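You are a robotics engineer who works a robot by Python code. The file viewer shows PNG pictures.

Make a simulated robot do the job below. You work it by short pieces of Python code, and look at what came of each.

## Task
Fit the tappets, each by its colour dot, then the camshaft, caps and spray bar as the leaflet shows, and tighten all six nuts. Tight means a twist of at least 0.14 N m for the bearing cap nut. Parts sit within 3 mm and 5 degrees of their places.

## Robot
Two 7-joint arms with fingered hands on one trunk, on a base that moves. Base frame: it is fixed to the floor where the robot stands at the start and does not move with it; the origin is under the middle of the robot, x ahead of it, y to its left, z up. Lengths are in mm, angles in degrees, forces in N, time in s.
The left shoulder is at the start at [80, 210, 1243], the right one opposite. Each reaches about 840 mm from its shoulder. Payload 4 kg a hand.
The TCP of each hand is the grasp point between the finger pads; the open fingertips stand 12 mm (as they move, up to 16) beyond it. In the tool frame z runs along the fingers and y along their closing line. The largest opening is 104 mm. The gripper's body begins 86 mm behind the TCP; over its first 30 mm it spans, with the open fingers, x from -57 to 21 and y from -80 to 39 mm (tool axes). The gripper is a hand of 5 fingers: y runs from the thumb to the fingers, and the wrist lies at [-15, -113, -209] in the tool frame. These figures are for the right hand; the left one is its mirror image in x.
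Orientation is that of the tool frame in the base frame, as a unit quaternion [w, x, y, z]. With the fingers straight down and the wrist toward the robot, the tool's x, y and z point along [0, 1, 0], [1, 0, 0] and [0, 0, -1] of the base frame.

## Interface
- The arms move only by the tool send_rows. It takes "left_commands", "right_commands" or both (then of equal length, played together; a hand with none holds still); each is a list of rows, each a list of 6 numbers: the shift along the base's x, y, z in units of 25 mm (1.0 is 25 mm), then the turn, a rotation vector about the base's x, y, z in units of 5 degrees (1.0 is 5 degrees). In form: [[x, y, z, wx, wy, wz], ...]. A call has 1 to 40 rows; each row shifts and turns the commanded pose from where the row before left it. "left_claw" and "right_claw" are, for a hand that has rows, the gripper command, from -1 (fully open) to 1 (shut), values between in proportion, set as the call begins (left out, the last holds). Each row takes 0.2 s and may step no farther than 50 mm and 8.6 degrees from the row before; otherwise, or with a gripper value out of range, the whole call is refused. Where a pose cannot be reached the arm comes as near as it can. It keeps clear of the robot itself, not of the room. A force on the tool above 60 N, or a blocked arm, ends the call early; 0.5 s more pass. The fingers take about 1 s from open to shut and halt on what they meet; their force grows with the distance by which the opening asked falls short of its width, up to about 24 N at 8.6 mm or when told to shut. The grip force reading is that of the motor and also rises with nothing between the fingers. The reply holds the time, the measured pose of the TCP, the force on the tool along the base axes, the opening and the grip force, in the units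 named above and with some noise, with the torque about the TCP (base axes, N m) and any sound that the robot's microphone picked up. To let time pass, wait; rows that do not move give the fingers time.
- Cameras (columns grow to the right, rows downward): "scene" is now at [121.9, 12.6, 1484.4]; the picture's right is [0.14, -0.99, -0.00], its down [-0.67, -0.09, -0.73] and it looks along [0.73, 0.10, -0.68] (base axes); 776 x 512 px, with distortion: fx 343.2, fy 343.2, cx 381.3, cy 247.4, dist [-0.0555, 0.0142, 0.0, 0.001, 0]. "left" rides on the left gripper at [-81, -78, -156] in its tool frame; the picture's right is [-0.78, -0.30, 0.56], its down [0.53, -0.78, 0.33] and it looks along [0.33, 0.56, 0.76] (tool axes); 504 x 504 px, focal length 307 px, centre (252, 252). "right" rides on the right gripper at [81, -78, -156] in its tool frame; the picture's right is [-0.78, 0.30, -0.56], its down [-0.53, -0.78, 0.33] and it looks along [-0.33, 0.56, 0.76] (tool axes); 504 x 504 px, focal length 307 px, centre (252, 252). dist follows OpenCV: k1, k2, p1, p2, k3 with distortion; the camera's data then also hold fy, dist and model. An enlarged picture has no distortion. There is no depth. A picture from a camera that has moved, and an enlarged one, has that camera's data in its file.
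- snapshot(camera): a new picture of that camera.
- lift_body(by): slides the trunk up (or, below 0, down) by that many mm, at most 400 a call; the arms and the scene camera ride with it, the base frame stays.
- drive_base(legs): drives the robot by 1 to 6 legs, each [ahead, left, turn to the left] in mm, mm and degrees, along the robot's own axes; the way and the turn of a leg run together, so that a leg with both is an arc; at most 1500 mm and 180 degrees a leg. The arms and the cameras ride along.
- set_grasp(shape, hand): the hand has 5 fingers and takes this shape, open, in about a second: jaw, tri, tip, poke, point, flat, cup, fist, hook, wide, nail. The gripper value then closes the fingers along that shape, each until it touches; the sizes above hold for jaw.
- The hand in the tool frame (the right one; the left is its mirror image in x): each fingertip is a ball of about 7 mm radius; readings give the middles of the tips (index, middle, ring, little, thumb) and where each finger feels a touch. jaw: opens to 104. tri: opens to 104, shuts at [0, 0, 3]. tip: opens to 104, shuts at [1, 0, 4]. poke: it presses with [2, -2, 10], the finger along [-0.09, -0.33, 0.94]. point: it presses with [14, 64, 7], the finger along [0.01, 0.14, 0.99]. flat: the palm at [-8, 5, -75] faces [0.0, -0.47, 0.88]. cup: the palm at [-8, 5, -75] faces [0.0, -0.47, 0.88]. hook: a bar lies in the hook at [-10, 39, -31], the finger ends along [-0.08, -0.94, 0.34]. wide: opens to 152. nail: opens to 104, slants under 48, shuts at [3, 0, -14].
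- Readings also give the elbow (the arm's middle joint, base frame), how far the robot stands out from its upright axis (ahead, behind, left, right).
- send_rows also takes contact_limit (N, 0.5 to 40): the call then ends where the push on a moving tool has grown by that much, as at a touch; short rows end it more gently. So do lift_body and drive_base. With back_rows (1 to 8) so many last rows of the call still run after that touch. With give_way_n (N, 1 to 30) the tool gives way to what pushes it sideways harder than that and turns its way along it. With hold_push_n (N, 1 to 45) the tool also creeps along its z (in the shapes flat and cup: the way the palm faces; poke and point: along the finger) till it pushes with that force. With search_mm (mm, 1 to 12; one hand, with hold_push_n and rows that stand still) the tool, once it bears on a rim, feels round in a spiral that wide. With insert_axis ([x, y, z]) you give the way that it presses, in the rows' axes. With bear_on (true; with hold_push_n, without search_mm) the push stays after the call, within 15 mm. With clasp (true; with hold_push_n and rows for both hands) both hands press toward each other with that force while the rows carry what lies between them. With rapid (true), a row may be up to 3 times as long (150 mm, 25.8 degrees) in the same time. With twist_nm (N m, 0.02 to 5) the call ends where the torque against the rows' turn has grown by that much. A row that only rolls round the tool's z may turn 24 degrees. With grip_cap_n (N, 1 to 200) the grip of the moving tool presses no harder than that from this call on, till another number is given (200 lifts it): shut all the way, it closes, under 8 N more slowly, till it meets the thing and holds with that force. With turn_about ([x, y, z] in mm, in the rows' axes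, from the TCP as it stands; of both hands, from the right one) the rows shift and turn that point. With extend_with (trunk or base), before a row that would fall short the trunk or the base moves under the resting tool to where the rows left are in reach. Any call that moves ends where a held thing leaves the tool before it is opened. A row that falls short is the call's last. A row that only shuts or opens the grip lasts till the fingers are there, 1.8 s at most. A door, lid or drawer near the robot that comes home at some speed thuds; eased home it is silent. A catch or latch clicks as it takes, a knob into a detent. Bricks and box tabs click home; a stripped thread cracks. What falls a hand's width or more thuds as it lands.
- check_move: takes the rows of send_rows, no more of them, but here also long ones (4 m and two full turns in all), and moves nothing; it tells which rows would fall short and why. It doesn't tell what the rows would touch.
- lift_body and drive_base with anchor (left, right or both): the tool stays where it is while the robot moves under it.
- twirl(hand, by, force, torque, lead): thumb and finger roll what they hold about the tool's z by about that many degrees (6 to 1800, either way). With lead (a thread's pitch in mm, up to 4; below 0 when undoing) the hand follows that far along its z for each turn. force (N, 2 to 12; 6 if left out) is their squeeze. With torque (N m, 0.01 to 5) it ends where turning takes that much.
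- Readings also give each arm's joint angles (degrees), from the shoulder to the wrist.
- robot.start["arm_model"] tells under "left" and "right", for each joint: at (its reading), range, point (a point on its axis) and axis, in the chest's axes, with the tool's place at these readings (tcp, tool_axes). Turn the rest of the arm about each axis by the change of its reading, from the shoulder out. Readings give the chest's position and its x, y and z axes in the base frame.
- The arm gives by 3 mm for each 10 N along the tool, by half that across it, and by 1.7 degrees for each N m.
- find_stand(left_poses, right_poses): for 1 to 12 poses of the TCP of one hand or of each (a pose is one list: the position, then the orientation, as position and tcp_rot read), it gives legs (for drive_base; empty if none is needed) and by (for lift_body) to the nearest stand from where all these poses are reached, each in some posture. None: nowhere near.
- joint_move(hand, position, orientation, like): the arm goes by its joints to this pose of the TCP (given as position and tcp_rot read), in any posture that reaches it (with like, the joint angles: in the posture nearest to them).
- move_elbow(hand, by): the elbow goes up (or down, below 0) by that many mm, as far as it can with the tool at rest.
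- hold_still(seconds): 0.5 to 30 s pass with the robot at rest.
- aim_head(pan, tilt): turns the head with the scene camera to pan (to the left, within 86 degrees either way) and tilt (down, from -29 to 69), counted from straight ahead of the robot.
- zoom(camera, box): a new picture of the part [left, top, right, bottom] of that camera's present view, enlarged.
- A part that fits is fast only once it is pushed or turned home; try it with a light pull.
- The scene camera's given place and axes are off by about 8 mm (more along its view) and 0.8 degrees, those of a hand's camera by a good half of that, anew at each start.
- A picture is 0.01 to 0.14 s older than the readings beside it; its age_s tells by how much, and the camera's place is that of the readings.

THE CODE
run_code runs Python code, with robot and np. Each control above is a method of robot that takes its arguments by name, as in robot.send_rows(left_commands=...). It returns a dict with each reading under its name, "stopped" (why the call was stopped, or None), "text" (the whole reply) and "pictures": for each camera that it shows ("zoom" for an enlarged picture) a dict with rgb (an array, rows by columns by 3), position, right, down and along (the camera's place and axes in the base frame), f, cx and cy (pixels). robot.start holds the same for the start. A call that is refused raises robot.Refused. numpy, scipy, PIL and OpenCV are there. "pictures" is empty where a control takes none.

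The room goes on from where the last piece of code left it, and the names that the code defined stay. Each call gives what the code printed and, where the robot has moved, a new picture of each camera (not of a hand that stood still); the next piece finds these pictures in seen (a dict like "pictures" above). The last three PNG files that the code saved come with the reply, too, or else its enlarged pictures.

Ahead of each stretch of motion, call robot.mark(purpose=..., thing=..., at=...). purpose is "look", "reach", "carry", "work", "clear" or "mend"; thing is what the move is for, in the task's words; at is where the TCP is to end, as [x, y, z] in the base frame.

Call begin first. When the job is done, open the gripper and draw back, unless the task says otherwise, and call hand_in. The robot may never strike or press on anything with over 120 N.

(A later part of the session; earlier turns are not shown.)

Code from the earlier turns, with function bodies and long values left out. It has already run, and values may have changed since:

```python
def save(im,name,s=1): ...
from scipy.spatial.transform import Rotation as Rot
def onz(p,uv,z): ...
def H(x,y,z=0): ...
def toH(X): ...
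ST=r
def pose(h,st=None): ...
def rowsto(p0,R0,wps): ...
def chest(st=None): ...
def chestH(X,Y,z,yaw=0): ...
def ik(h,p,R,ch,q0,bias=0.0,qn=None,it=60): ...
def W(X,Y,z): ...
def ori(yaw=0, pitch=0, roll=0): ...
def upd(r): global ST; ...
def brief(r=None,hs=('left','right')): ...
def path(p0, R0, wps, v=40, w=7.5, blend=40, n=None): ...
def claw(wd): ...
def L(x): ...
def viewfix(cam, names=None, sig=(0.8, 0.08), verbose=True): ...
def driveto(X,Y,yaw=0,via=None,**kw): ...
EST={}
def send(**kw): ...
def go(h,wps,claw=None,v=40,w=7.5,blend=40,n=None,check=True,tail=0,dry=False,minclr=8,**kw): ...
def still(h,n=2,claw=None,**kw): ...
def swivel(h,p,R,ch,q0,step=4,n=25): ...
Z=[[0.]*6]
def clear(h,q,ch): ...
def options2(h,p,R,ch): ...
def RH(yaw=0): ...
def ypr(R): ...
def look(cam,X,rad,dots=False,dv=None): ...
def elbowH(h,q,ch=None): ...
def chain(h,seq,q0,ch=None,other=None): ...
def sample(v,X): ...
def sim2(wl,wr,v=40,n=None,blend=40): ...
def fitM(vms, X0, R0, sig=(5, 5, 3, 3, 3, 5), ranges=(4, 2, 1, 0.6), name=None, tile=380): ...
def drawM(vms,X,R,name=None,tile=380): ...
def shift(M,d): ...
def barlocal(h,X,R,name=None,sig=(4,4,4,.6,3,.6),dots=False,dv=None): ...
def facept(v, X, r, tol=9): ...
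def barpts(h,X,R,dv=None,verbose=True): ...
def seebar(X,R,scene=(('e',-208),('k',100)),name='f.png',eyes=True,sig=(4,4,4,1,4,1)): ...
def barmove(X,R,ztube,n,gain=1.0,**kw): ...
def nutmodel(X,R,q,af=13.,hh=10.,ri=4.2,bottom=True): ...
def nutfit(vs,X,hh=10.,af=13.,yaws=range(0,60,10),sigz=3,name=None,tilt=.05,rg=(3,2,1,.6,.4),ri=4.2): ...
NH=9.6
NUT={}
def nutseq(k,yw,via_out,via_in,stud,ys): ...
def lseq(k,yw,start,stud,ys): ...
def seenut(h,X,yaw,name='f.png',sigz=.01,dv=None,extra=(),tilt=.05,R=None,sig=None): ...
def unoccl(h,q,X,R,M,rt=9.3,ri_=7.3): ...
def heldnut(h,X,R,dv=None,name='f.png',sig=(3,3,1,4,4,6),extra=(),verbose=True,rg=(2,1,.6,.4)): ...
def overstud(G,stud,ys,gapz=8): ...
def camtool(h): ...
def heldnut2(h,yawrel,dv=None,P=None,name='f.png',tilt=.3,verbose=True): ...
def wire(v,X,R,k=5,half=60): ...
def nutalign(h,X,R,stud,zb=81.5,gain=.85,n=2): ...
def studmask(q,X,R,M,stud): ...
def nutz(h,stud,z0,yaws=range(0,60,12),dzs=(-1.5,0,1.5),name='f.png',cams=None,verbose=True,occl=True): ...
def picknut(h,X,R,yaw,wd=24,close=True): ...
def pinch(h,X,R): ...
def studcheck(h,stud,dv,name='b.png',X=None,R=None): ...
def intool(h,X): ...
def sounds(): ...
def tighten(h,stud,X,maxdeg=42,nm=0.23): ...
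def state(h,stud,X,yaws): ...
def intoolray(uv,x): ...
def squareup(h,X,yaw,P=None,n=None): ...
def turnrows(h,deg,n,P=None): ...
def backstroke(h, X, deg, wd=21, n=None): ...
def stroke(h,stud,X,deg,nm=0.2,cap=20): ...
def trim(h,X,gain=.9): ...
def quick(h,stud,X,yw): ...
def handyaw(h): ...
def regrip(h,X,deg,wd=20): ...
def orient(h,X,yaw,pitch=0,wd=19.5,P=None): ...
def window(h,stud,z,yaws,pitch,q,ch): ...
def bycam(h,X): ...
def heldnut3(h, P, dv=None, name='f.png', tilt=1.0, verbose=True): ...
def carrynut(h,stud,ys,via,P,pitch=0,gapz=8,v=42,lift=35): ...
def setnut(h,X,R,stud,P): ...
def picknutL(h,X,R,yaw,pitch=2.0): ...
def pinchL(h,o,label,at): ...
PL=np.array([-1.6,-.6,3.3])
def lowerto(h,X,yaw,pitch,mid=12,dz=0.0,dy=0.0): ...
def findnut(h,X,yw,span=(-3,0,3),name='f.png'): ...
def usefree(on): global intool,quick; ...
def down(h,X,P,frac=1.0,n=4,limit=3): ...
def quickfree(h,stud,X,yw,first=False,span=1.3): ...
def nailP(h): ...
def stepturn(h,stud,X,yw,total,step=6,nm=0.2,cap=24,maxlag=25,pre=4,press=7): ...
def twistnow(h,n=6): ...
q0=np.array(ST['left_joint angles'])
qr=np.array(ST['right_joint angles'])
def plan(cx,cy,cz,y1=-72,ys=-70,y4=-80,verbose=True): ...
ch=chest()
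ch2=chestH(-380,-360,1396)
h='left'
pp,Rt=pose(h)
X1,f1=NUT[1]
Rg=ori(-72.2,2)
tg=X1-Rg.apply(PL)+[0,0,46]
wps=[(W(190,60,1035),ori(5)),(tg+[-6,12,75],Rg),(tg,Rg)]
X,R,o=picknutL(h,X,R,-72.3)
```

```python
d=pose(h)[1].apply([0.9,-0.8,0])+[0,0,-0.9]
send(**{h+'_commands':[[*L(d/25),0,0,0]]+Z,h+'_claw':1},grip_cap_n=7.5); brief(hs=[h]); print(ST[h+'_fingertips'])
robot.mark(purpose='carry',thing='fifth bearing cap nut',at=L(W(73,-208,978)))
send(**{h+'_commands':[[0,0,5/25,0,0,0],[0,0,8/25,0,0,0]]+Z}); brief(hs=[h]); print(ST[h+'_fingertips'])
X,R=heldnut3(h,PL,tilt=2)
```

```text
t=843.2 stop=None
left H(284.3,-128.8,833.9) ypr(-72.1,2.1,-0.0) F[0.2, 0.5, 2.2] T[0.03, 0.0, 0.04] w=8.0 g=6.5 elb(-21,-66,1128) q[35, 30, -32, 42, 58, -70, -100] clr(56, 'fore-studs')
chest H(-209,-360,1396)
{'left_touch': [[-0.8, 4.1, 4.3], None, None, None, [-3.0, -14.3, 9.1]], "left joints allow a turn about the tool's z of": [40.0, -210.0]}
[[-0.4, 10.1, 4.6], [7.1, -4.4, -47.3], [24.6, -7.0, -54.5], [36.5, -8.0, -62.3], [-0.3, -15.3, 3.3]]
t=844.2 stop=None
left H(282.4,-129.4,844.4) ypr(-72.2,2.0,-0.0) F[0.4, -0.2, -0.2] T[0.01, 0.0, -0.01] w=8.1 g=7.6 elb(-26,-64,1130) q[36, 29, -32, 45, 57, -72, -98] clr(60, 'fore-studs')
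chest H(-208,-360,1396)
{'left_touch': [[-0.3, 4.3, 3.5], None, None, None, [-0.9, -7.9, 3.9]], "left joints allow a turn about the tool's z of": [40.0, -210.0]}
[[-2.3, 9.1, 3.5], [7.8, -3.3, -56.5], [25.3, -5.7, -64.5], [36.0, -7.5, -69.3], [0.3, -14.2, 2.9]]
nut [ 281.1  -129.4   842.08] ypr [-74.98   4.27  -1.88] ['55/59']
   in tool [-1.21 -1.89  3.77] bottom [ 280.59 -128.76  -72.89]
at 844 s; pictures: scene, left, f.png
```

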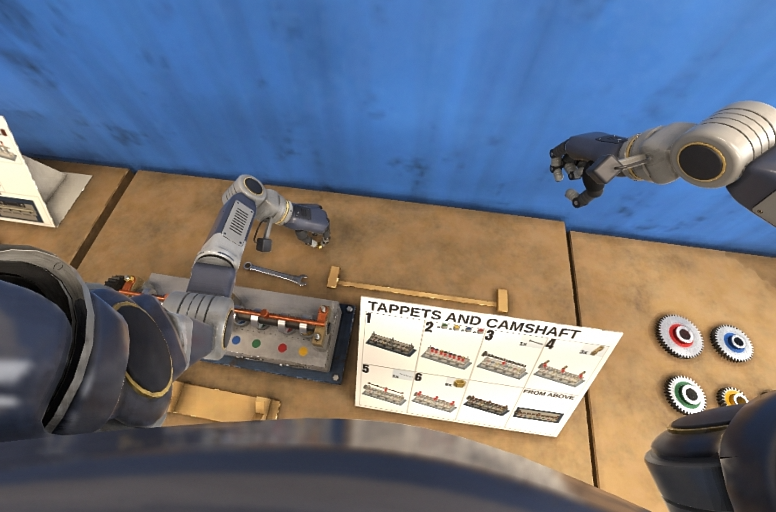

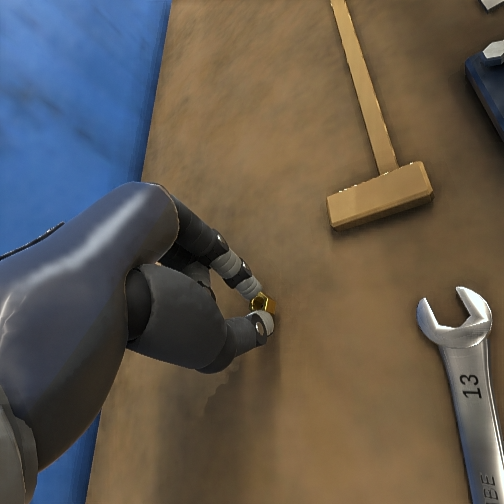

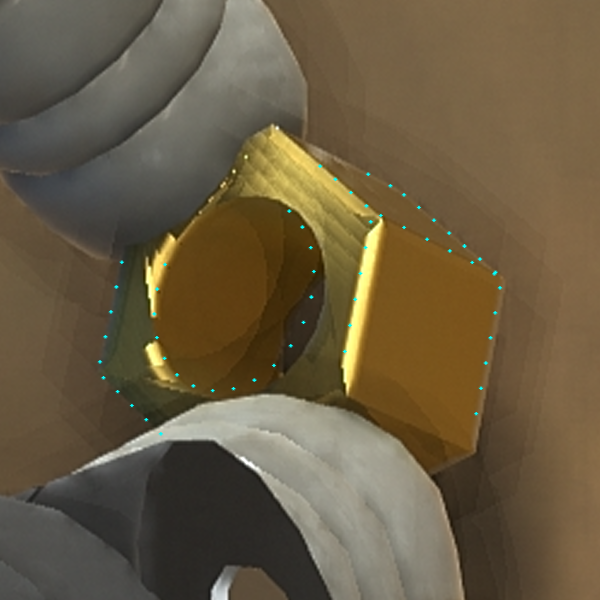

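```python
def heldfit(h,P,dv=None,name='f.png'):
    P=np.array(P,float); pp,Rt=pose(h); X=pp+Rt.apply(P); v=look(h,X-[0,0,4],15,dv=dv); q=v[1]; D=np.linalg.norm(P-camtool(h))
    X=q['position']+Rt.apply(P-camtool(h)); res=[]
    for dy in (-6,0,6):
        for a,b in ((0,0),(5,0),(-5,0),(0,5),(0,-5)):
            R=Rot.from_rotvec(np.radians([a,b,0]))*RH(handyaw(h)+dy); Xn=X.copy()
            for rr in ((1.5,1,.6,.4),(.8,.5,.3)):
                vms=[(*v,unoccl(h,q,Xn,R,nutmodel(Xn,R,q,13,NH),rt=8.6,ri_=6.5))]
                Xn,R,e=fitM(vms,Xn,R,sig=(2,2,.05,5,5,6),ranges=rr); d=Xn-q['position']; Xn=q['position']+d*D/np.linalg.norm(d)
            a_,b_=map(int,e[0].split('/')); res.append((a_-2*(b_-a_),Xn,R,vms,e))
    res.sort(key=lambda r:-r[0])
    for r in res[:4]: print(r[0],r[4],ypr(r[2]),'axis in tool',np.degrees(Rt.inv().apply(r[2].apply([0,0,-1]))[:2]).round(1),'in tool',(P+Rt.inv().apply(r[1]-X)).round(2))
    _,Xn,R,vms,e=res[0]; drawM(vms,Xn,R,name,tile=600); return Xn,R
X,R=heldfit(h,[-1,-1.5,3.5])
```

```text
65 ['67/68'] [-75.4    0.54   0.5 ] axis in tool [ 0.5 -2.5] in tool [-1.31 -2.12  3.97]
65 ['67/68'] [-75.44   0.52   0.5 ] axis in tool [ 0.5 -2.5] in tool [-1.31 -2.12  3.97]
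65 ['67/68'] [-75.45   0.53   0.51] axis in tool [ 0.6 -2.5] in tool [-1.31 -2.11  3.97]
65 ['67/68'] [-75.4    0.51   0.52] axis in tool [ 0.6 -2.4] in tool [-1.31 -2.12  3.97]
at 844 s; pictures: f.png
```

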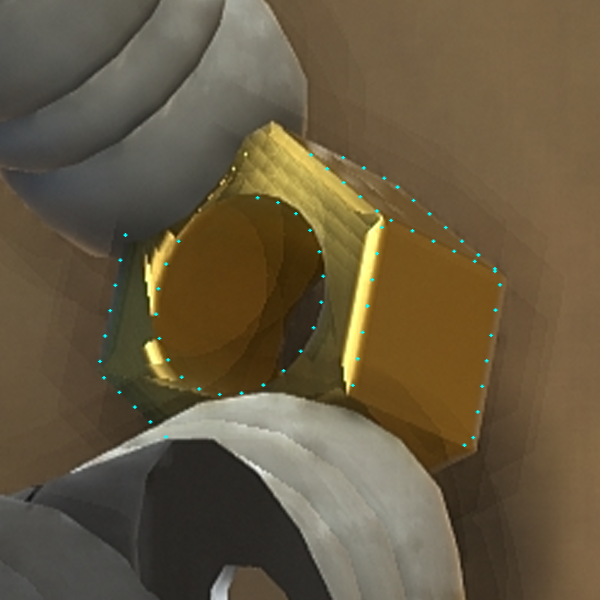

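```python
PN1=np.array([-1.2,-2.0,3.7]); pp,Rt=pose(h)
wps=[(pp+[0,0,45],Rt),(W(255,-188,1035),ori(-72,2))]
go(h,wps,dry=True); r=go(h,wps,v=38,blend=30); brief(hs=[h]); assert r['stopped'] is None and r[h+'_grip_width']>6
r=driveto(-380,-360,0); EST.clear(); brief(); print(ST['robot x, y, heading'])
```

```text
7 every row is in reach (array([ 39.,  26., -34.,  89.,  52., -96., -65.]), np.float64(0.0), (68, 'fore-studs', 0))
t=846.1 stop=None
left H(256.6,-189.0,1034.0) ypr(-72.2,2.0,0.1) F[0.3, 0.2, 0.0] T[0.0, -0.01, -0.03] w=8.1 g=7.9 elb(-44,-78,1115) q[38, 25, -32, 89, 52, -96, -66] clr(80, 'elbow-studs')
chest H(-209,-360,1396)
{'left_touch': [[-1.7, 4.6, 4.3], None, None, None, [-1.4, -7.9, 2.9]], "left joints allow a turn about the tool's z of": [140.0, -140.0]}
t=848.1 stop=None
left H(88.1,-182.1,1033.9) ypr(-71.6,2.1,-0.0) F[-0.1, 0.2, -0.1] T[0.01, 0.03, 0.01] w=8.1 g=7.6 elb(-213,-71,1118) q[38, 25, -32, 89, 52, -96, -66] clr(60, 'fing-leaflet')
right H(113.2,-590.7,1160.0) ypr(24.6,-0.1,-0.1) F[0.4, 1.0, -1.3] T[0.03, 0.02, -0.02] w=21.2 g=0.1 elb(-203,-855,1400) q[68, 90, -96, 107, 77, -49, 19] clr(103, 'thumb-leaflet')
chest H(-376,-357,1397)
{'left_touch': [[-0.8, 5.2, 3.5], None, None, None, [-1.2, -8.1, 2.5]]}
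[431.6, 375.6, -3.0]
at 848 s; pictures: scene, right, left
```

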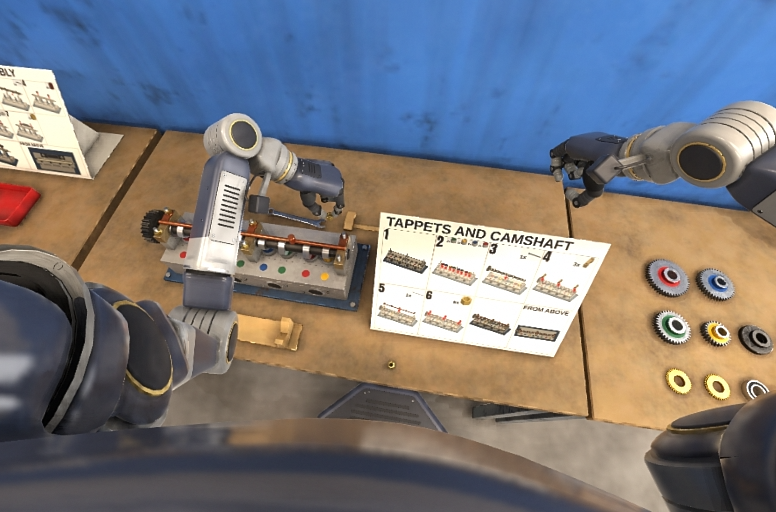

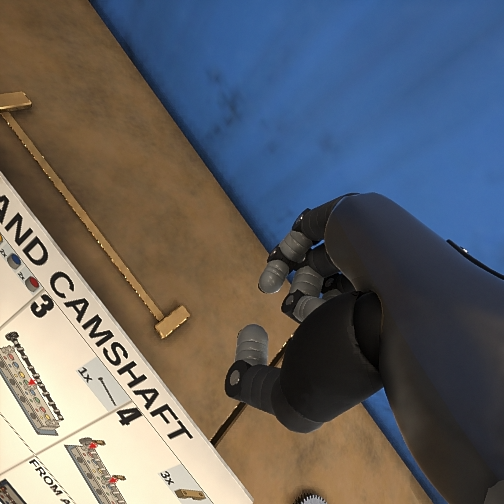

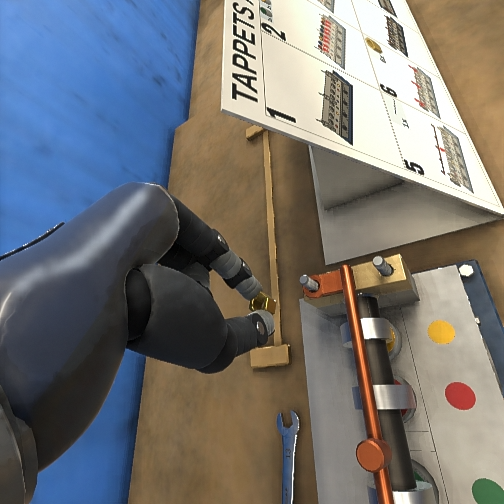

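```python
stud=(73,-208); dv=viewfix(h); Rs=ori(-72,2.3); tp=H(*stud,79.5+8+10)-Rs.apply(PN1)
wps=[(tp+[2,4,16],Rs),(tp,Rs)]; go(h,wps,dry=True,v=16,blend=10)
r=go(h,wps,v=16,blend=10,tail=1); brief(hs=[h]); assert r['stopped'] is None and r[h+'_grip_width']>6
dv=viewfix(h); X,R=heldnut3(h,PN1,dv); studcheck(h,stud,dv)
p,q=look('scene',W(-150,-352,825),20); save(p['rgb'],'a.png')
```

```text
left view [ 1.02  0.23 -1.73 -0.03  0.08 -0.01] ['d7', 'd8']
5 every row is in reach (array([ 36.,  20., -34.,  89.,  49., -92., -66.]), np.float64(0.0), (36, 'fing-leaflet', 3))
t=849.5 stop=None
left H(75.2,-209.5,1006.3) ypr(-72.2,2.4,0.0) F[0.3, 0.0, 1.5] T[0.01, -0.04, -0.02] w=8.1 g=7.5 elb(-233,-87,1109) q[36, 20, -34, 89, 49, -92, -67] clr(35, 'fing-leaflet')
chest H(-376,-358,1398)
{'left_touch': [[-1.0, 5.7, 4.9], None, None, None, [-0.7, -7.6, 2.9]], "left joints allow a turn about the tool's z of": [150.0, -150.0]}
left view [ 0.7   0.32 -1.11 -0.02  0.06  0.02] ['d7', 'd8']
nut [  71.17 -208.92 1003.65] ypr [-68.8    9.58   1.02] ['43/44']
   in tool [-1.81 -2.1   4.05] bottom [  70.74 -207.3    88.79]
at 850 s; pictures: scene, left, f.png, b.png, a.png
```

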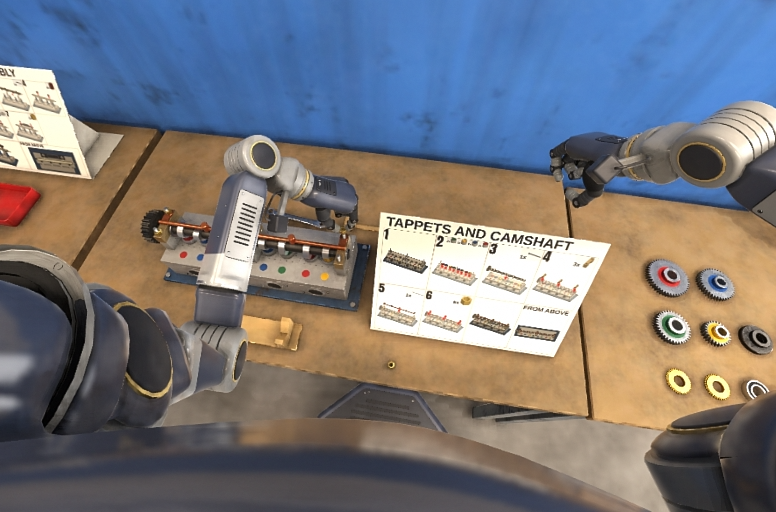

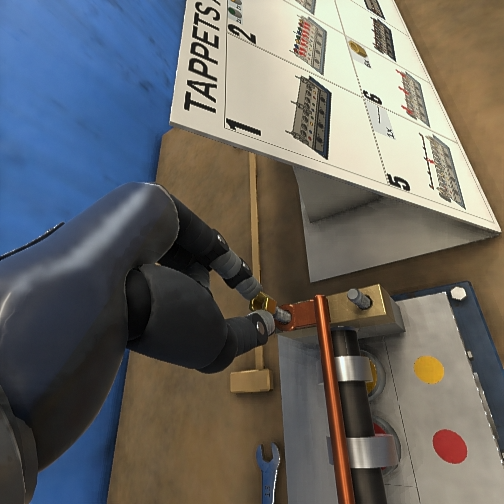

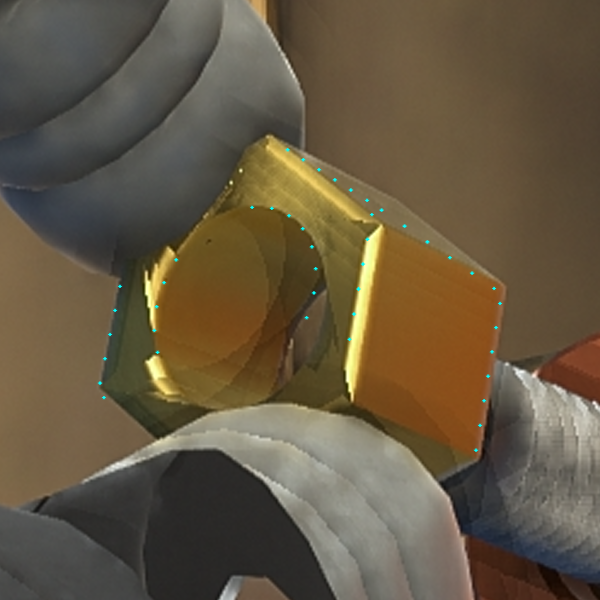

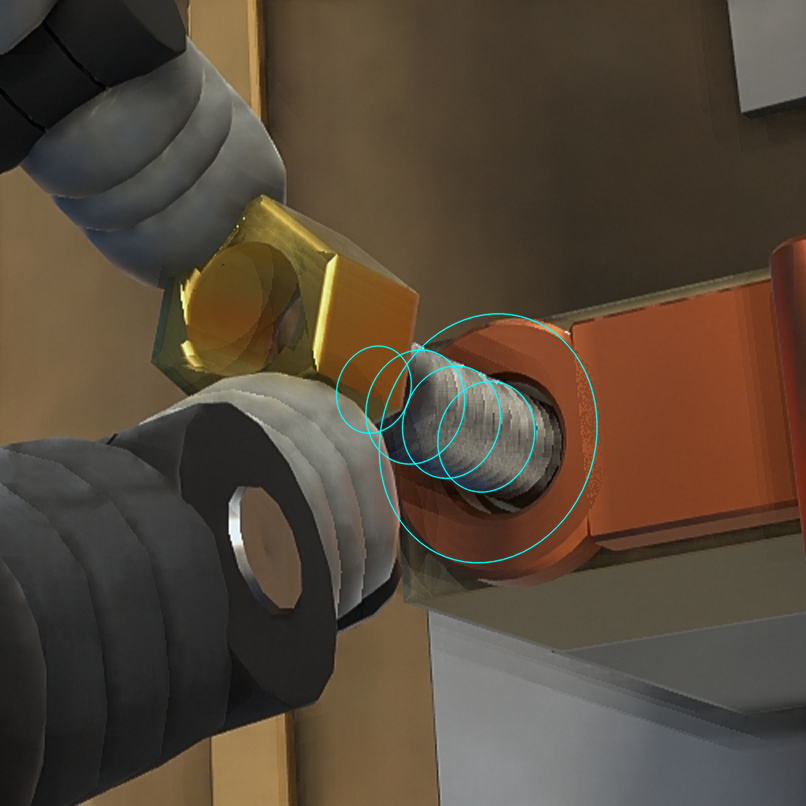

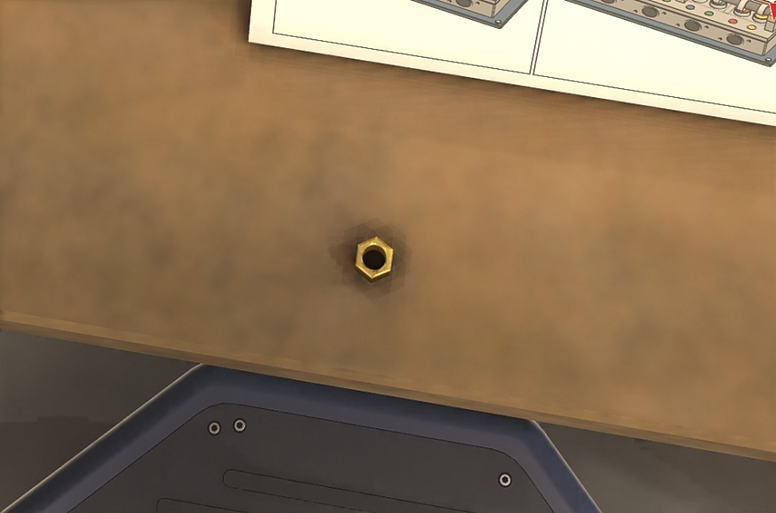

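```python
X,R=heldfit(h,PN1,dv); print('bottom',toH(X+R.apply([0,0,-10])))
v=look('scene',W(-150,-352,825),20); X4=onz(v[1],(375,258),829.5); print(toH(X4))
b=nutfit([v],X4,hh=NH,sigz=.01,name='a.png'); print(b[0],toH(b[1]),ypr(b[2])); NUT[4]=(b[1],ypr(b[2])[0]%60)
```

```text
65 ['67/68'] [-73.83   4.78  -2.23] axis in tool [-2.1 -7.3] in tool [-1.75 -2.2   4.07]
65 ['67/68'] [-73.82   4.78  -2.25] axis in tool [-2.1 -7.2] in tool [-1.75 -2.2   4.08]
62 ['66/68'] [-73.85   4.77  -2.21] axis in tool [-2.1 -7.2] in tool [-1.75 -2.2   4.07]
52 ['54/55'] [-73.5    4.93  -1.93] axis in tool [-1.8 -7.4] in tool [-1.75 -2.2   4.08]
bottom [  70.59 -208.12   88.66]
[-153.35 -348.22  -75.51]
0.9897959183673469 [-153.22 -347.93  -75.51] [26.76 -0.   -0.  ]
at 850 s; pictures: f.png, a.png
```

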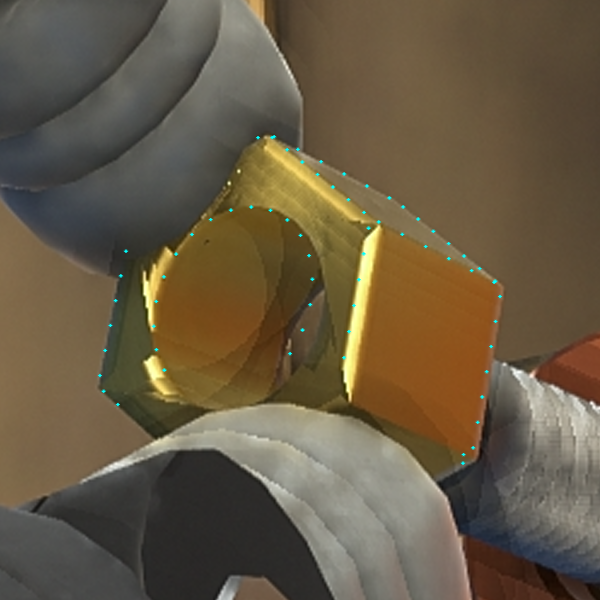

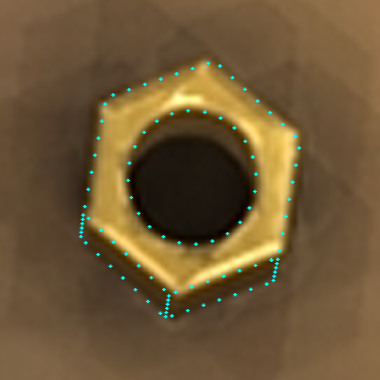

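```python
def nutlevel(h,X,R,stud,zb=82.3,gain=.9,gainR=.85,n=3,off=(0,0)):
    pp,Rt=pose(h); a=R.apply([0,0,1]); rv=np.cross(a,[0,0,1])*gainR; B=X+R.apply([0,0,-10]); d=H(stud[0]+off[0],stud[1]+off[1],zb)-B; d[:2]*=gain; pts=[]
    for t in np.linspace(0,1,n+1)[1:]:
        Rk=Rot.from_rotvec(rv*t); pts.append((B+d*t+Rk.apply(pp-B),Rk*Rt))
    send(**{h+'_commands':rowsto(pp,Rt,pts)+Z},contact_limit=2.5); brief(hs=[h])
nutlevel(h,X,R,stud,zb=82.8)
dv=viewfix(h); X,R=heldfit(h,[-1.6,-2.1,3.9],dv); print('bottom',toH(X+R.apply([0,0,-10]))); studcheck(h,stud,dv)
```

```text
t=850.8 stop=None
left H(75.9,-207.9,1000.4) ypr(-72.1,6.3,1.8) F[0.2, 0.4, 0.0] T[0.01, 0.03, 0.03] w=8.1 g=7.8 elb(-244,-93,1103) q[38, 18, -33, 89, 51, -90, -72] clr(39, 'fing-leaflet')
chest H(-376,-358,1398)
{'left_touch': [[-2.1, 5.2, 4.1], None, None, None, [-2.2, -7.4, 2.4]], "left joints allow a turn about the tool's z of": [150.0, -150.0]}
left view [ 2.92  0.57 -1.15 -0.06  0.1  -0.06] ['d7', 'd8']
72 ['74/75'] [-68.73  -2.89   1.47] axis in tool [-0.2 -3.5] in tool [-2.33 -1.53  3.96]
64 ['66/67'] [-68.73  -2.9    1.32] axis in tool [-0.4 -3.4] in tool [-2.33 -1.53  3.97]
63 ['65/66'] [-68.87  -3.15   1.26] axis in tool [-0.4 -3.2] in tool [-2.33 -1.54  3.97]
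63 ['65/66'] [-68.7   -2.87   1.34] axis in tool [-0.3 -3.5] in tool [-2.33 -1.53  3.97]
bottom [  72.43 -208.03   82.9 ]
at 851 s; pictures: scene, left, f.png, b.png
```

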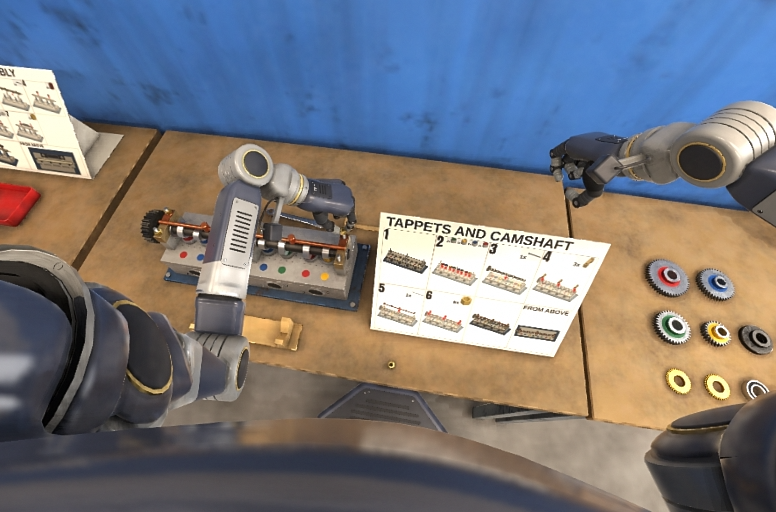

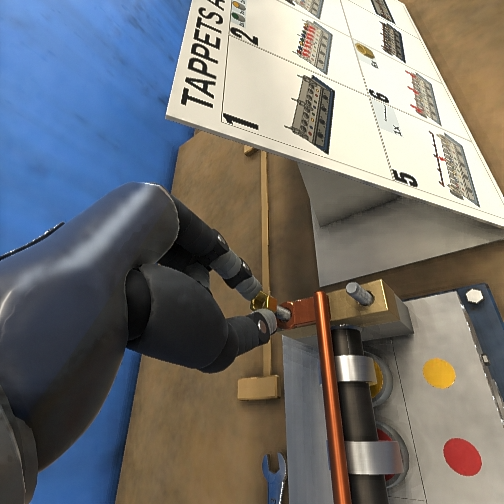

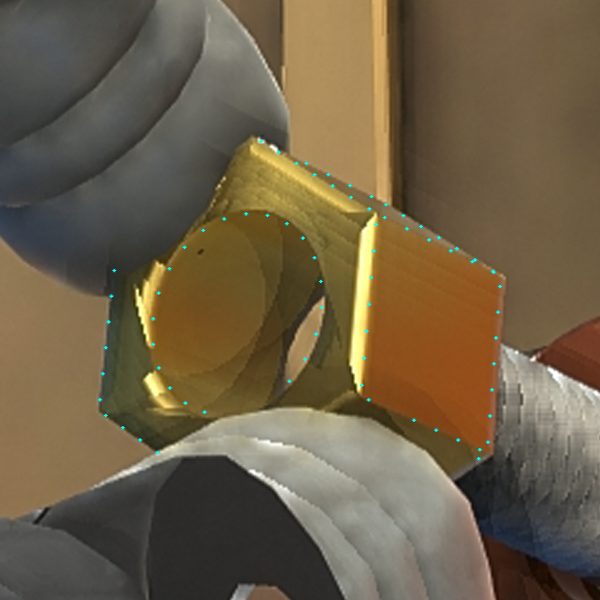

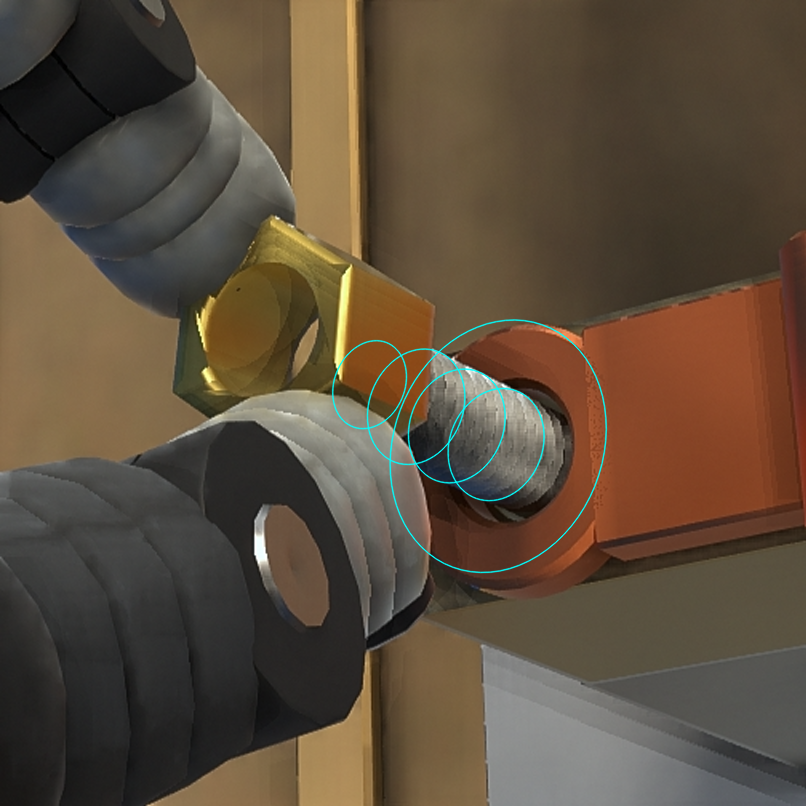

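```python
pp,Rt=pose(h); rv=np.cross(R.apply([0,0,1]),[0,0,1])*.9; B=X+R.apply([0,0,-10]); d=(H(*stud,0)-B)*.7; d[2]=0
zs=np.cumsum([1.2,1.3,1.5,2,2.5,2.6,2.6,1.2,1.2,1.2,1.2]); Rk=Rot.from_rotvec(rv)
pts=[(B+d+Rk.apply(pp-B)-[0,0,z_],Rk*Rt) for z_ in zs]
send(**{h+'_commands':rowsto(pp,Rt,pts)},contact_limit=2.5); brief(hs=[h])
dv=viewfix(h,verbose=False); Xn,Rn=heldfit(h,[-1.6,-2.1,3.9],dv,name='b.png'); print(toH(Xn))
X,R=nutz(h,stud,Xn[2]+0.3,yaws=(ypr(Rn)[0],),name='a.png')
```

```text
t=853.4 stop=stopped in row 10 (left hand): the force on the tool changed by as much as was asked; the commanded pose now lies on the row's line, as far along as the tool got
left H(75.8,-208.7,985.3) ypr(-72.3,3.7,0.3) F[0.4, -0.7, 1.6] T[-0.03, 0.03, 0.01] w=8.1 g=7.4 elb(-238,-90,1106) q[37, 18, -34, 86, 49, -89, -71] clr(42, 'fing-leaflet')
chest H(-376,-358,1398)
{'left_touch': [[-1.5, 5.8, 4.1], None, None, None, [0.1, -7.4, 3.2]], "left joints allow a turn about the tool's z of": [140.0, -160.0], 'stopped in row 10 (left hand)': "the force on the tool changed by as much as was asked; the commanded pose now lies on the row's line, as far along as the tool got"}
84 ['84/84'] [-72.4    0.86  -0.56] axis in tool [-0.9 -4.6] in tool [-0.98 -2.39  3.74]
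84 ['84/84'] [-72.41   0.87  -0.53] axis in tool [-0.9 -4.6] in tool [-0.98 -2.39  3.74]
84 ['84/84'] [-72.39   0.89  -0.55] axis in tool [-0.9 -4.6] in tool [-0.98 -2.39  3.74]
83 ['83/83'] [-72.41   0.75  -0.5 ] axis in tool [-0.8 -4.5] in tool [-0.98 -2.4   3.74]
[  73.11 -208.13   77.89]
nut top [  72.93 -208.02   78.26] gap to seat 4.26 yaw 47.4 tilt [ 0. -0.] ['73/74']
at 853 s; pictures: scene, left, b.png, a.png
```

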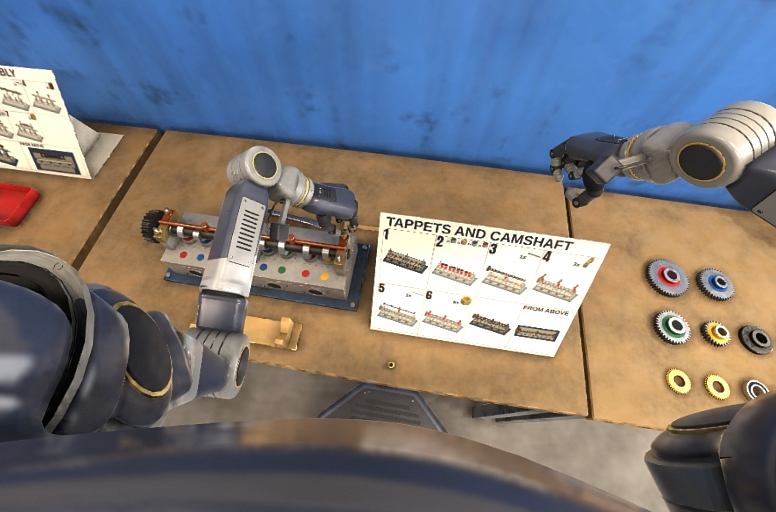

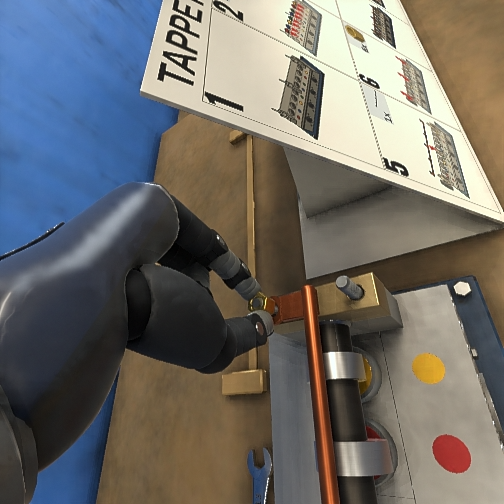

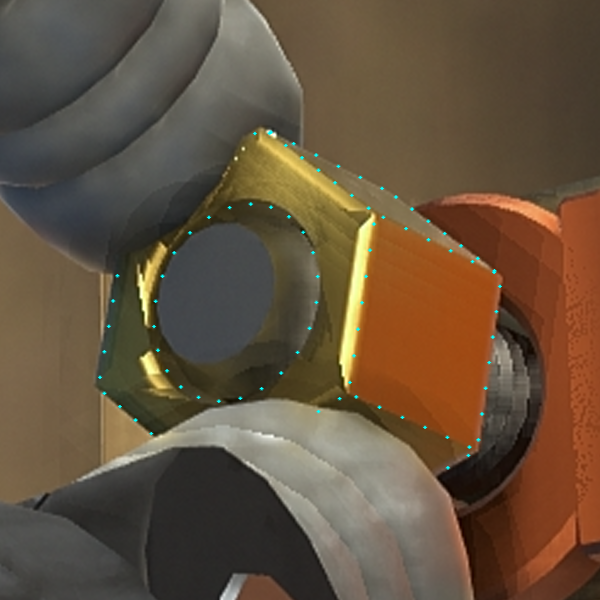

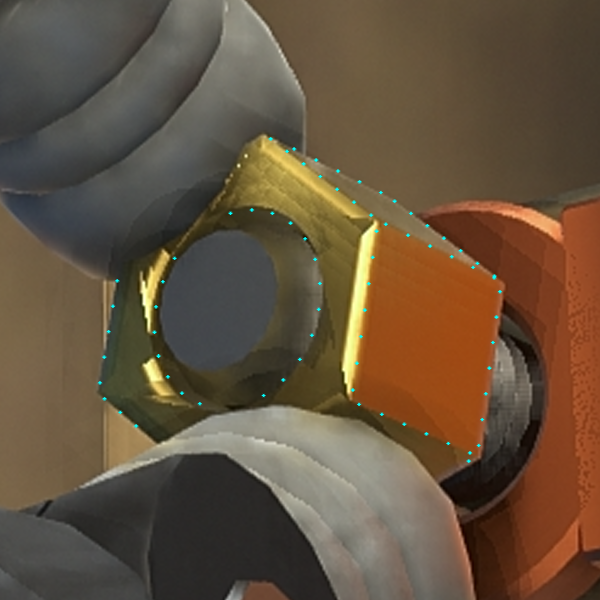

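```python
robot.mark(purpose='work',thing='right rear bearing cap nut',at=L(pose(h)[0]-[0,0,5]))
r=upd(robot.twirl(hand=h,by=1400,force=6,lead=1.45)); EST.clear(); brief(hs=[h]); print(r['text'][:300],sounds())
X,R=nutz(h,stud,978.5,dzs=(-0.7,0.5,2))
```

```text
t=912.7 stop=None
left H(76.4,-209.1,980.3) ypr(-72.1,3.8,0.4) F[0.5, -0.5, -0.6] T[-0.03, 0.02, -0.03] w=12.4 g=0.1 elb(-243,-95,1105) q[37, 18, -34, 86, 49, -88, -72] clr(41, 'palm-studs')
chest H(-376,-358,1398)
{'fingers rolled': 1275.0, 'strokes': 30}
t: 912.7
left_position: [893.6, 502.5, 980.3]
left_tcp_rot: [0.032, 0.991, 0.13, 0.008]
left_force: [0.5, -0.5, -0.6]
left_wrist_torque: [-0.03, 0.02, -0.03]
left_grip_width: 12.4
left_gripper_force: 0.1
left_shape: tip
left_fingertips: [[-5.4, 13.0, 4.0], [8.0, -2.9, -50.9], [24.8, -5.6, -59.4], [3 []
nut top [  73.01 -207.98   73.2 ] gap to seat -0.80 yaw 26.9 tilt [-0. -0.] ['83/88']
at 913 s; pictures: scene, left, f.png
```

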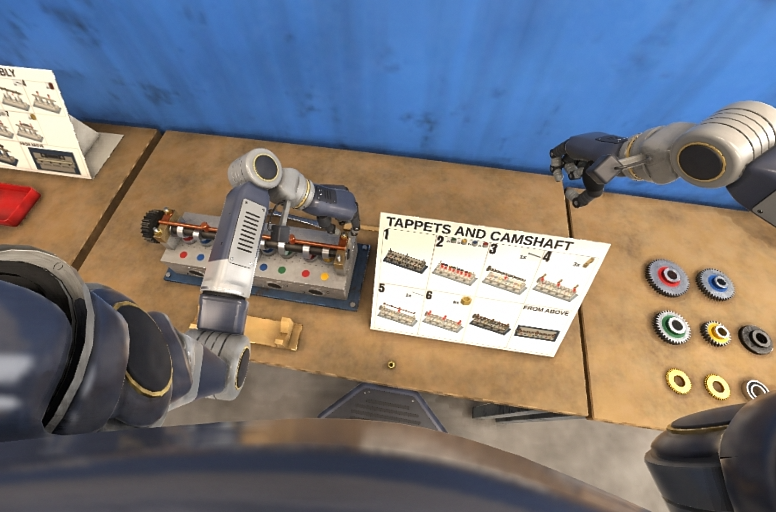

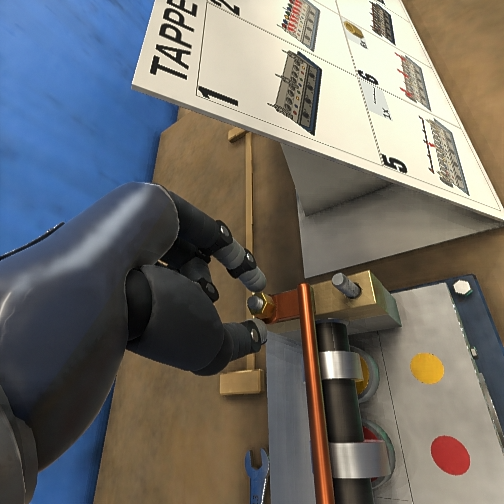

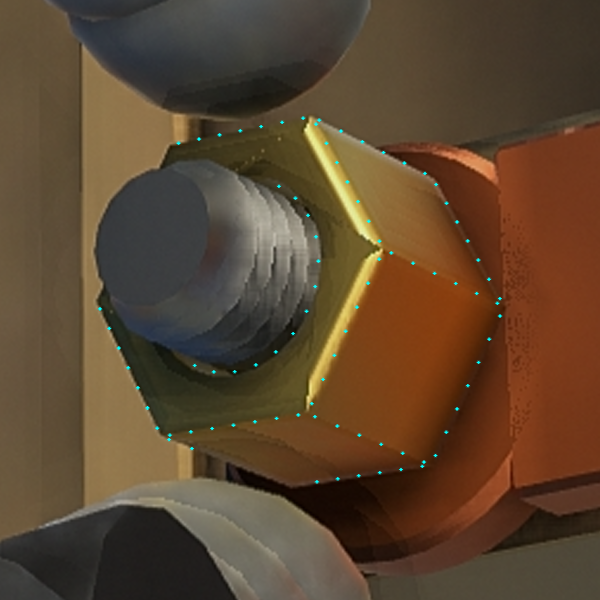

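```python
XRR=X.copy(); X4=NUT[4][0]; pp,Rt=pose(h); ch=chest(); q0=np.array(ST[h+'_joint angles'])
for y4 in (-93.2,-33.2):
    Rg=ori(y4,2); tg=X4-Rg.apply(PL)+[0,0,46]
    wps=[(pp+[0,0,45],Rt),(W(-30,-195,1035),ori((y4-72)/2,2)),(W(-150,-250,1000),Rg),(tg+[0,8,40],Rg),(tg,Rg),(tg-[0,0,46],Rg)]
    print(y4); go(h,wps,dry=True)
    p0,R0=pose(h); pts=path(p0,R0,wps); c=robot.check_move(left_commands=rowsto(p0,R0,pts)); print(c['text'][:700])
    for k,c_,el,qq in swivel(h,tg-[0,0,46],Rg,ch,ik(h,tg-[0,0,46],Rg,ch,q0)[0],step=12,n=14): print('   ',np.round(qq).astype(int).tolist(),elbowH(h,qq,ch),clear(h,qq,ch))
```

```text
-93.2
14 every row is in reach (array([  40.,  -26.,  -37.,   88.,   24.,  -75., -106.]), np.float64(2.7), (33, 'fing-leaflet', 1))
every row is in reach
left fingertips at the last pose, as now bent (base frame): [[651.0, 363.0, 830.0], [667.0, 379.0, 884.0], [684.0, 381.0, 892.0], [696.0, 381.0, 898.0], [665.0, 391.0, 830.0]]
    [98, -55, -33, 88, -15, -78, -153] [-273. -403. 1238.] (37, 'fing-leaflet')
    [85, -47, -38, 88, -4, -81, -140] [-330. -376. 1204.] (36, 'fing-leaflet')
    [71, -39, -41, 88, 7, -80, -127] [-376. -333. 1173.] (33, 'fing-leaflet')
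    [55, -31, -41, 88, 17, -78, -115] [-404. -277. 1147.] (35, 'fing-leaflet')
    [19, -20, -28, 88, 32, -70, -97] [-413. -178. 1121.] (35, 'fing-leaflet')
    [0, -18, -17, 88, 36, -66, -91] [-408. -142. 1117.] (38, 'fing-leaflet')
    [-19, -17, -4, 88, 40, -63, -86] [-397. -112. 1116.] (36, 'fing-leaflet')
    [-38, -17, 8, 88, 44, -59, -82] [-382.  -84. 1116.] (38, 'fing-leaflet')
    [-58, -18, 21, 88, 47, -55, -76] [-361.  -58. 1117.] (35, 'fing-leaflet')
    [-77, -22, 31, 88, 51, -49, -70] [-335.  -25. 1125.] (36, 'fing-leaflet')
    [-95, -27, 38, 88, 55, -42, -63] [-296.    3. 1137.] (37, 'fing-leaflet')
-33.2
14 every row is in reach (array([ 43., -51., -26.,  94.,  29., -30., -85.]), np.float64(0.1), (32, 'fing-leaflet', 13))
every row is in reach
left fingertips at the last pose, as now bent (base frame): [[666.0, 365.0, 830.0], [659.0, 387.0, 884.0], [667.0, 402.0, 892.0], [672.0, 412.0, 898.0], [649.0, 391.0, 830.0]]
    [-87, -28, 10, 94, -34, -43, 67] [-308.   10. 1141.] (31, 'fing-leaflet')
    [-68, -27, 1, 94, -34, -38, 57] [-354.   -5. 1138.] (33, 'fing-leaflet')
    [-50, -27, -8, 94, -33, -34, 45] [-393.  -28. 1138.] (34, 'fing-leaflet')
    [-33, -29, -15, 94, -29, -30, 31] [-430.  -55. 1144.] (33, 'fing-leaflet')
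    [-18, -31, -21, 94, -23, -26, 16] [-457.  -88. 1149.] (33, 'fing-leaflet')
    [-5, -34, -24, 94, -14, -24, -1] [-478. -123. 1158.] (30, 'fing-leaflet')
    [6, -37, -27, 94, -4, -22, -19] [-492. -159. 1168.] (31, 'fing-leaflet')
    [17, -41, -28, 94, 6, -23, -38] [-501. -200. 1182.] (33, 'fing-leaflet')
    [27, -44, -28, 94, 16, -24, -57] [-499. -239. 1193.] (29, 'fing-leaflet')
    [49, -53, -25, 94, 31, -32, -94] [-469. -331. 1230.] (33, 'fing-leaflet')
    [62, -58, -22, 94, 34, -39, -111] [-429. -377. 1253.] (34, 'fing-leaflet')
    [77, -62, -17, 94, 34, -46, -127] [-366. -413. 1273.] (30, 'fing-leaflet')
at 913 s; pictures: scene
```

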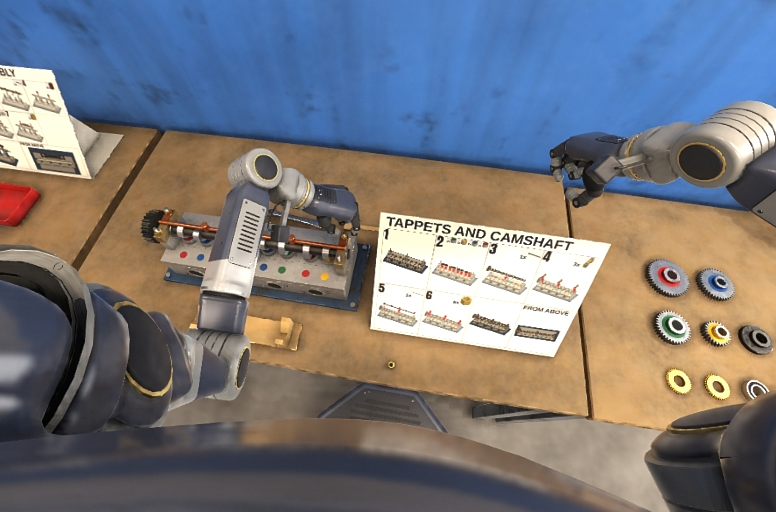

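```python
robot.mark(purpose='clear',thing='right rear bearing cap nut',at=L(pose(h)[0]+[0,0,45]))
still(h,n=1,claw=claw(23.5)); EST.clear(); pp,Rt=pose(h); Rg=ori(-93.2,2); tg=X4-Rg.apply(PL)+[0,0,46]
robot.mark(purpose='reach',thing='sixth bearing cap nut',at=L(X4-Rg.apply(PL)))
wps=[(pp+[0,0,45],Rt),(W(-30,-195,1035),ori(-82,2)),(W(-150,-250,1000),Rg),(tg+[0,8,40],Rg),(tg,Rg)]
go(h,wps,tail=1,blend=28,v=36); brief(hs=[h]); print(ST['text'][-300:] if ST['stopped'] else '')
X,R=seenut(h,X4,26.8); print(bycam(h,X))
```

```text
t=916.7 stop=None
left H(-151.3,-348.5,879.8) ypr(-93.1,2.1,-0.1) F[-0.8, 0.6, -0.7] T[0.03, 0.0, 0.0] w=22.1 g=0.1 elb(-427,-224,1136) q[35, -27, -36, 98, 24, -80, -100] clr(59, 'fing-leaflet')
chest H(-377,-358,1398)
{"left joints allow a turn about the tool's z of": [230.0, 0.0]}

nut [-151.62 -349.19  829.5 ] ypr [31.01 -0.   -0.  ] ['108/111']
   in tool [-0.13 -1.11 50.29]
[-0.04 -2.06 51.29]
at 917 s; pictures: scene, left, f.png
```

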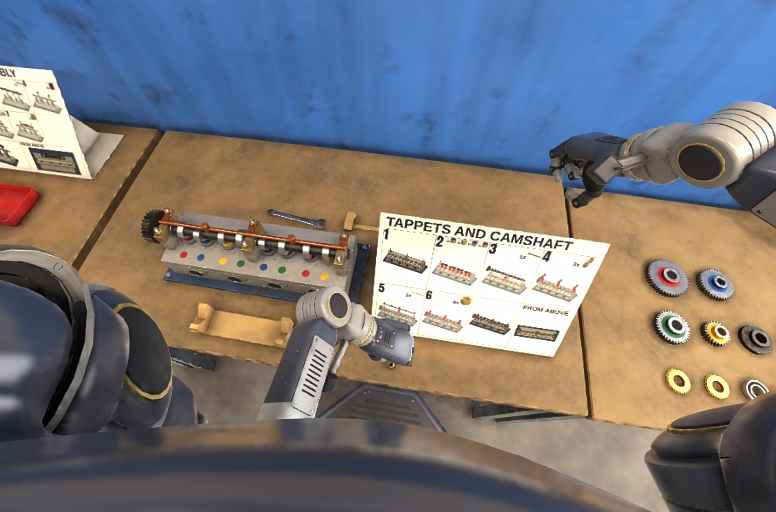

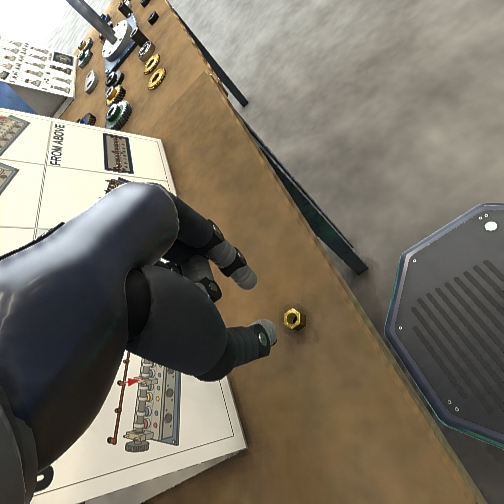

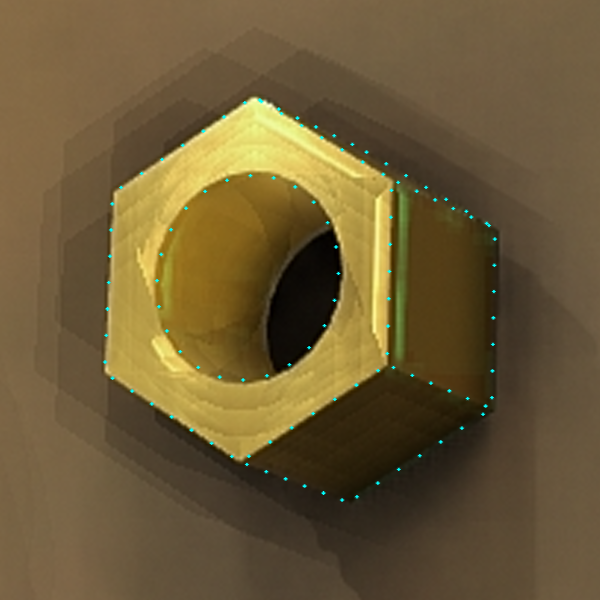

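```python
X,R,o=picknutL(h,X,R,-89.0)
```

```text
t=919.5 stop=stopped in row 8 (left hand): the force on the tool changed by as much as was asked; the commanded pose now lies on the row's line, as far along as the tool got
left H(-151.5,-349.3,832.3) ypr(-89.4,1.6,-0.1) F[0.0, 0.0, 1.8] T[0.03, 0.03, 0.0] w=22.6 g=0.1 elb(-422,-228,1132) q[37, -27, -35, 89, 25, -71, -103] clr(35, 'fing-leaflet')
chest H(-377,-357,1396)
{'left_touch': [None, None, None, None, [-3.6, -23.5, 11.9]], "left joints allow a turn about the tool's z of": [230.0, 0.0], 'stopped in row 8 (left hand)': "the force on the tool changed by as much as was asked; the commanded pose now lies on the row's line, as far along as the tool got"}
nut [-151.5  -349.31  829.5 ] ypr [30.92 -0.   -0.  ] ['108/111']
   in tool [ 0.01 -0.07  2.8 ]
   by the camera [ 1.26 -1.64  4.06] [[-1.3, 18.0, 4.1], [9.2, -3.8, -47.2], [24.8, -7.5, -54.9], [35.8, -7.4, -61.7], [-0.3, -20.0, 3.1]]
at 920 s; pictures: scene, left, a.png
```

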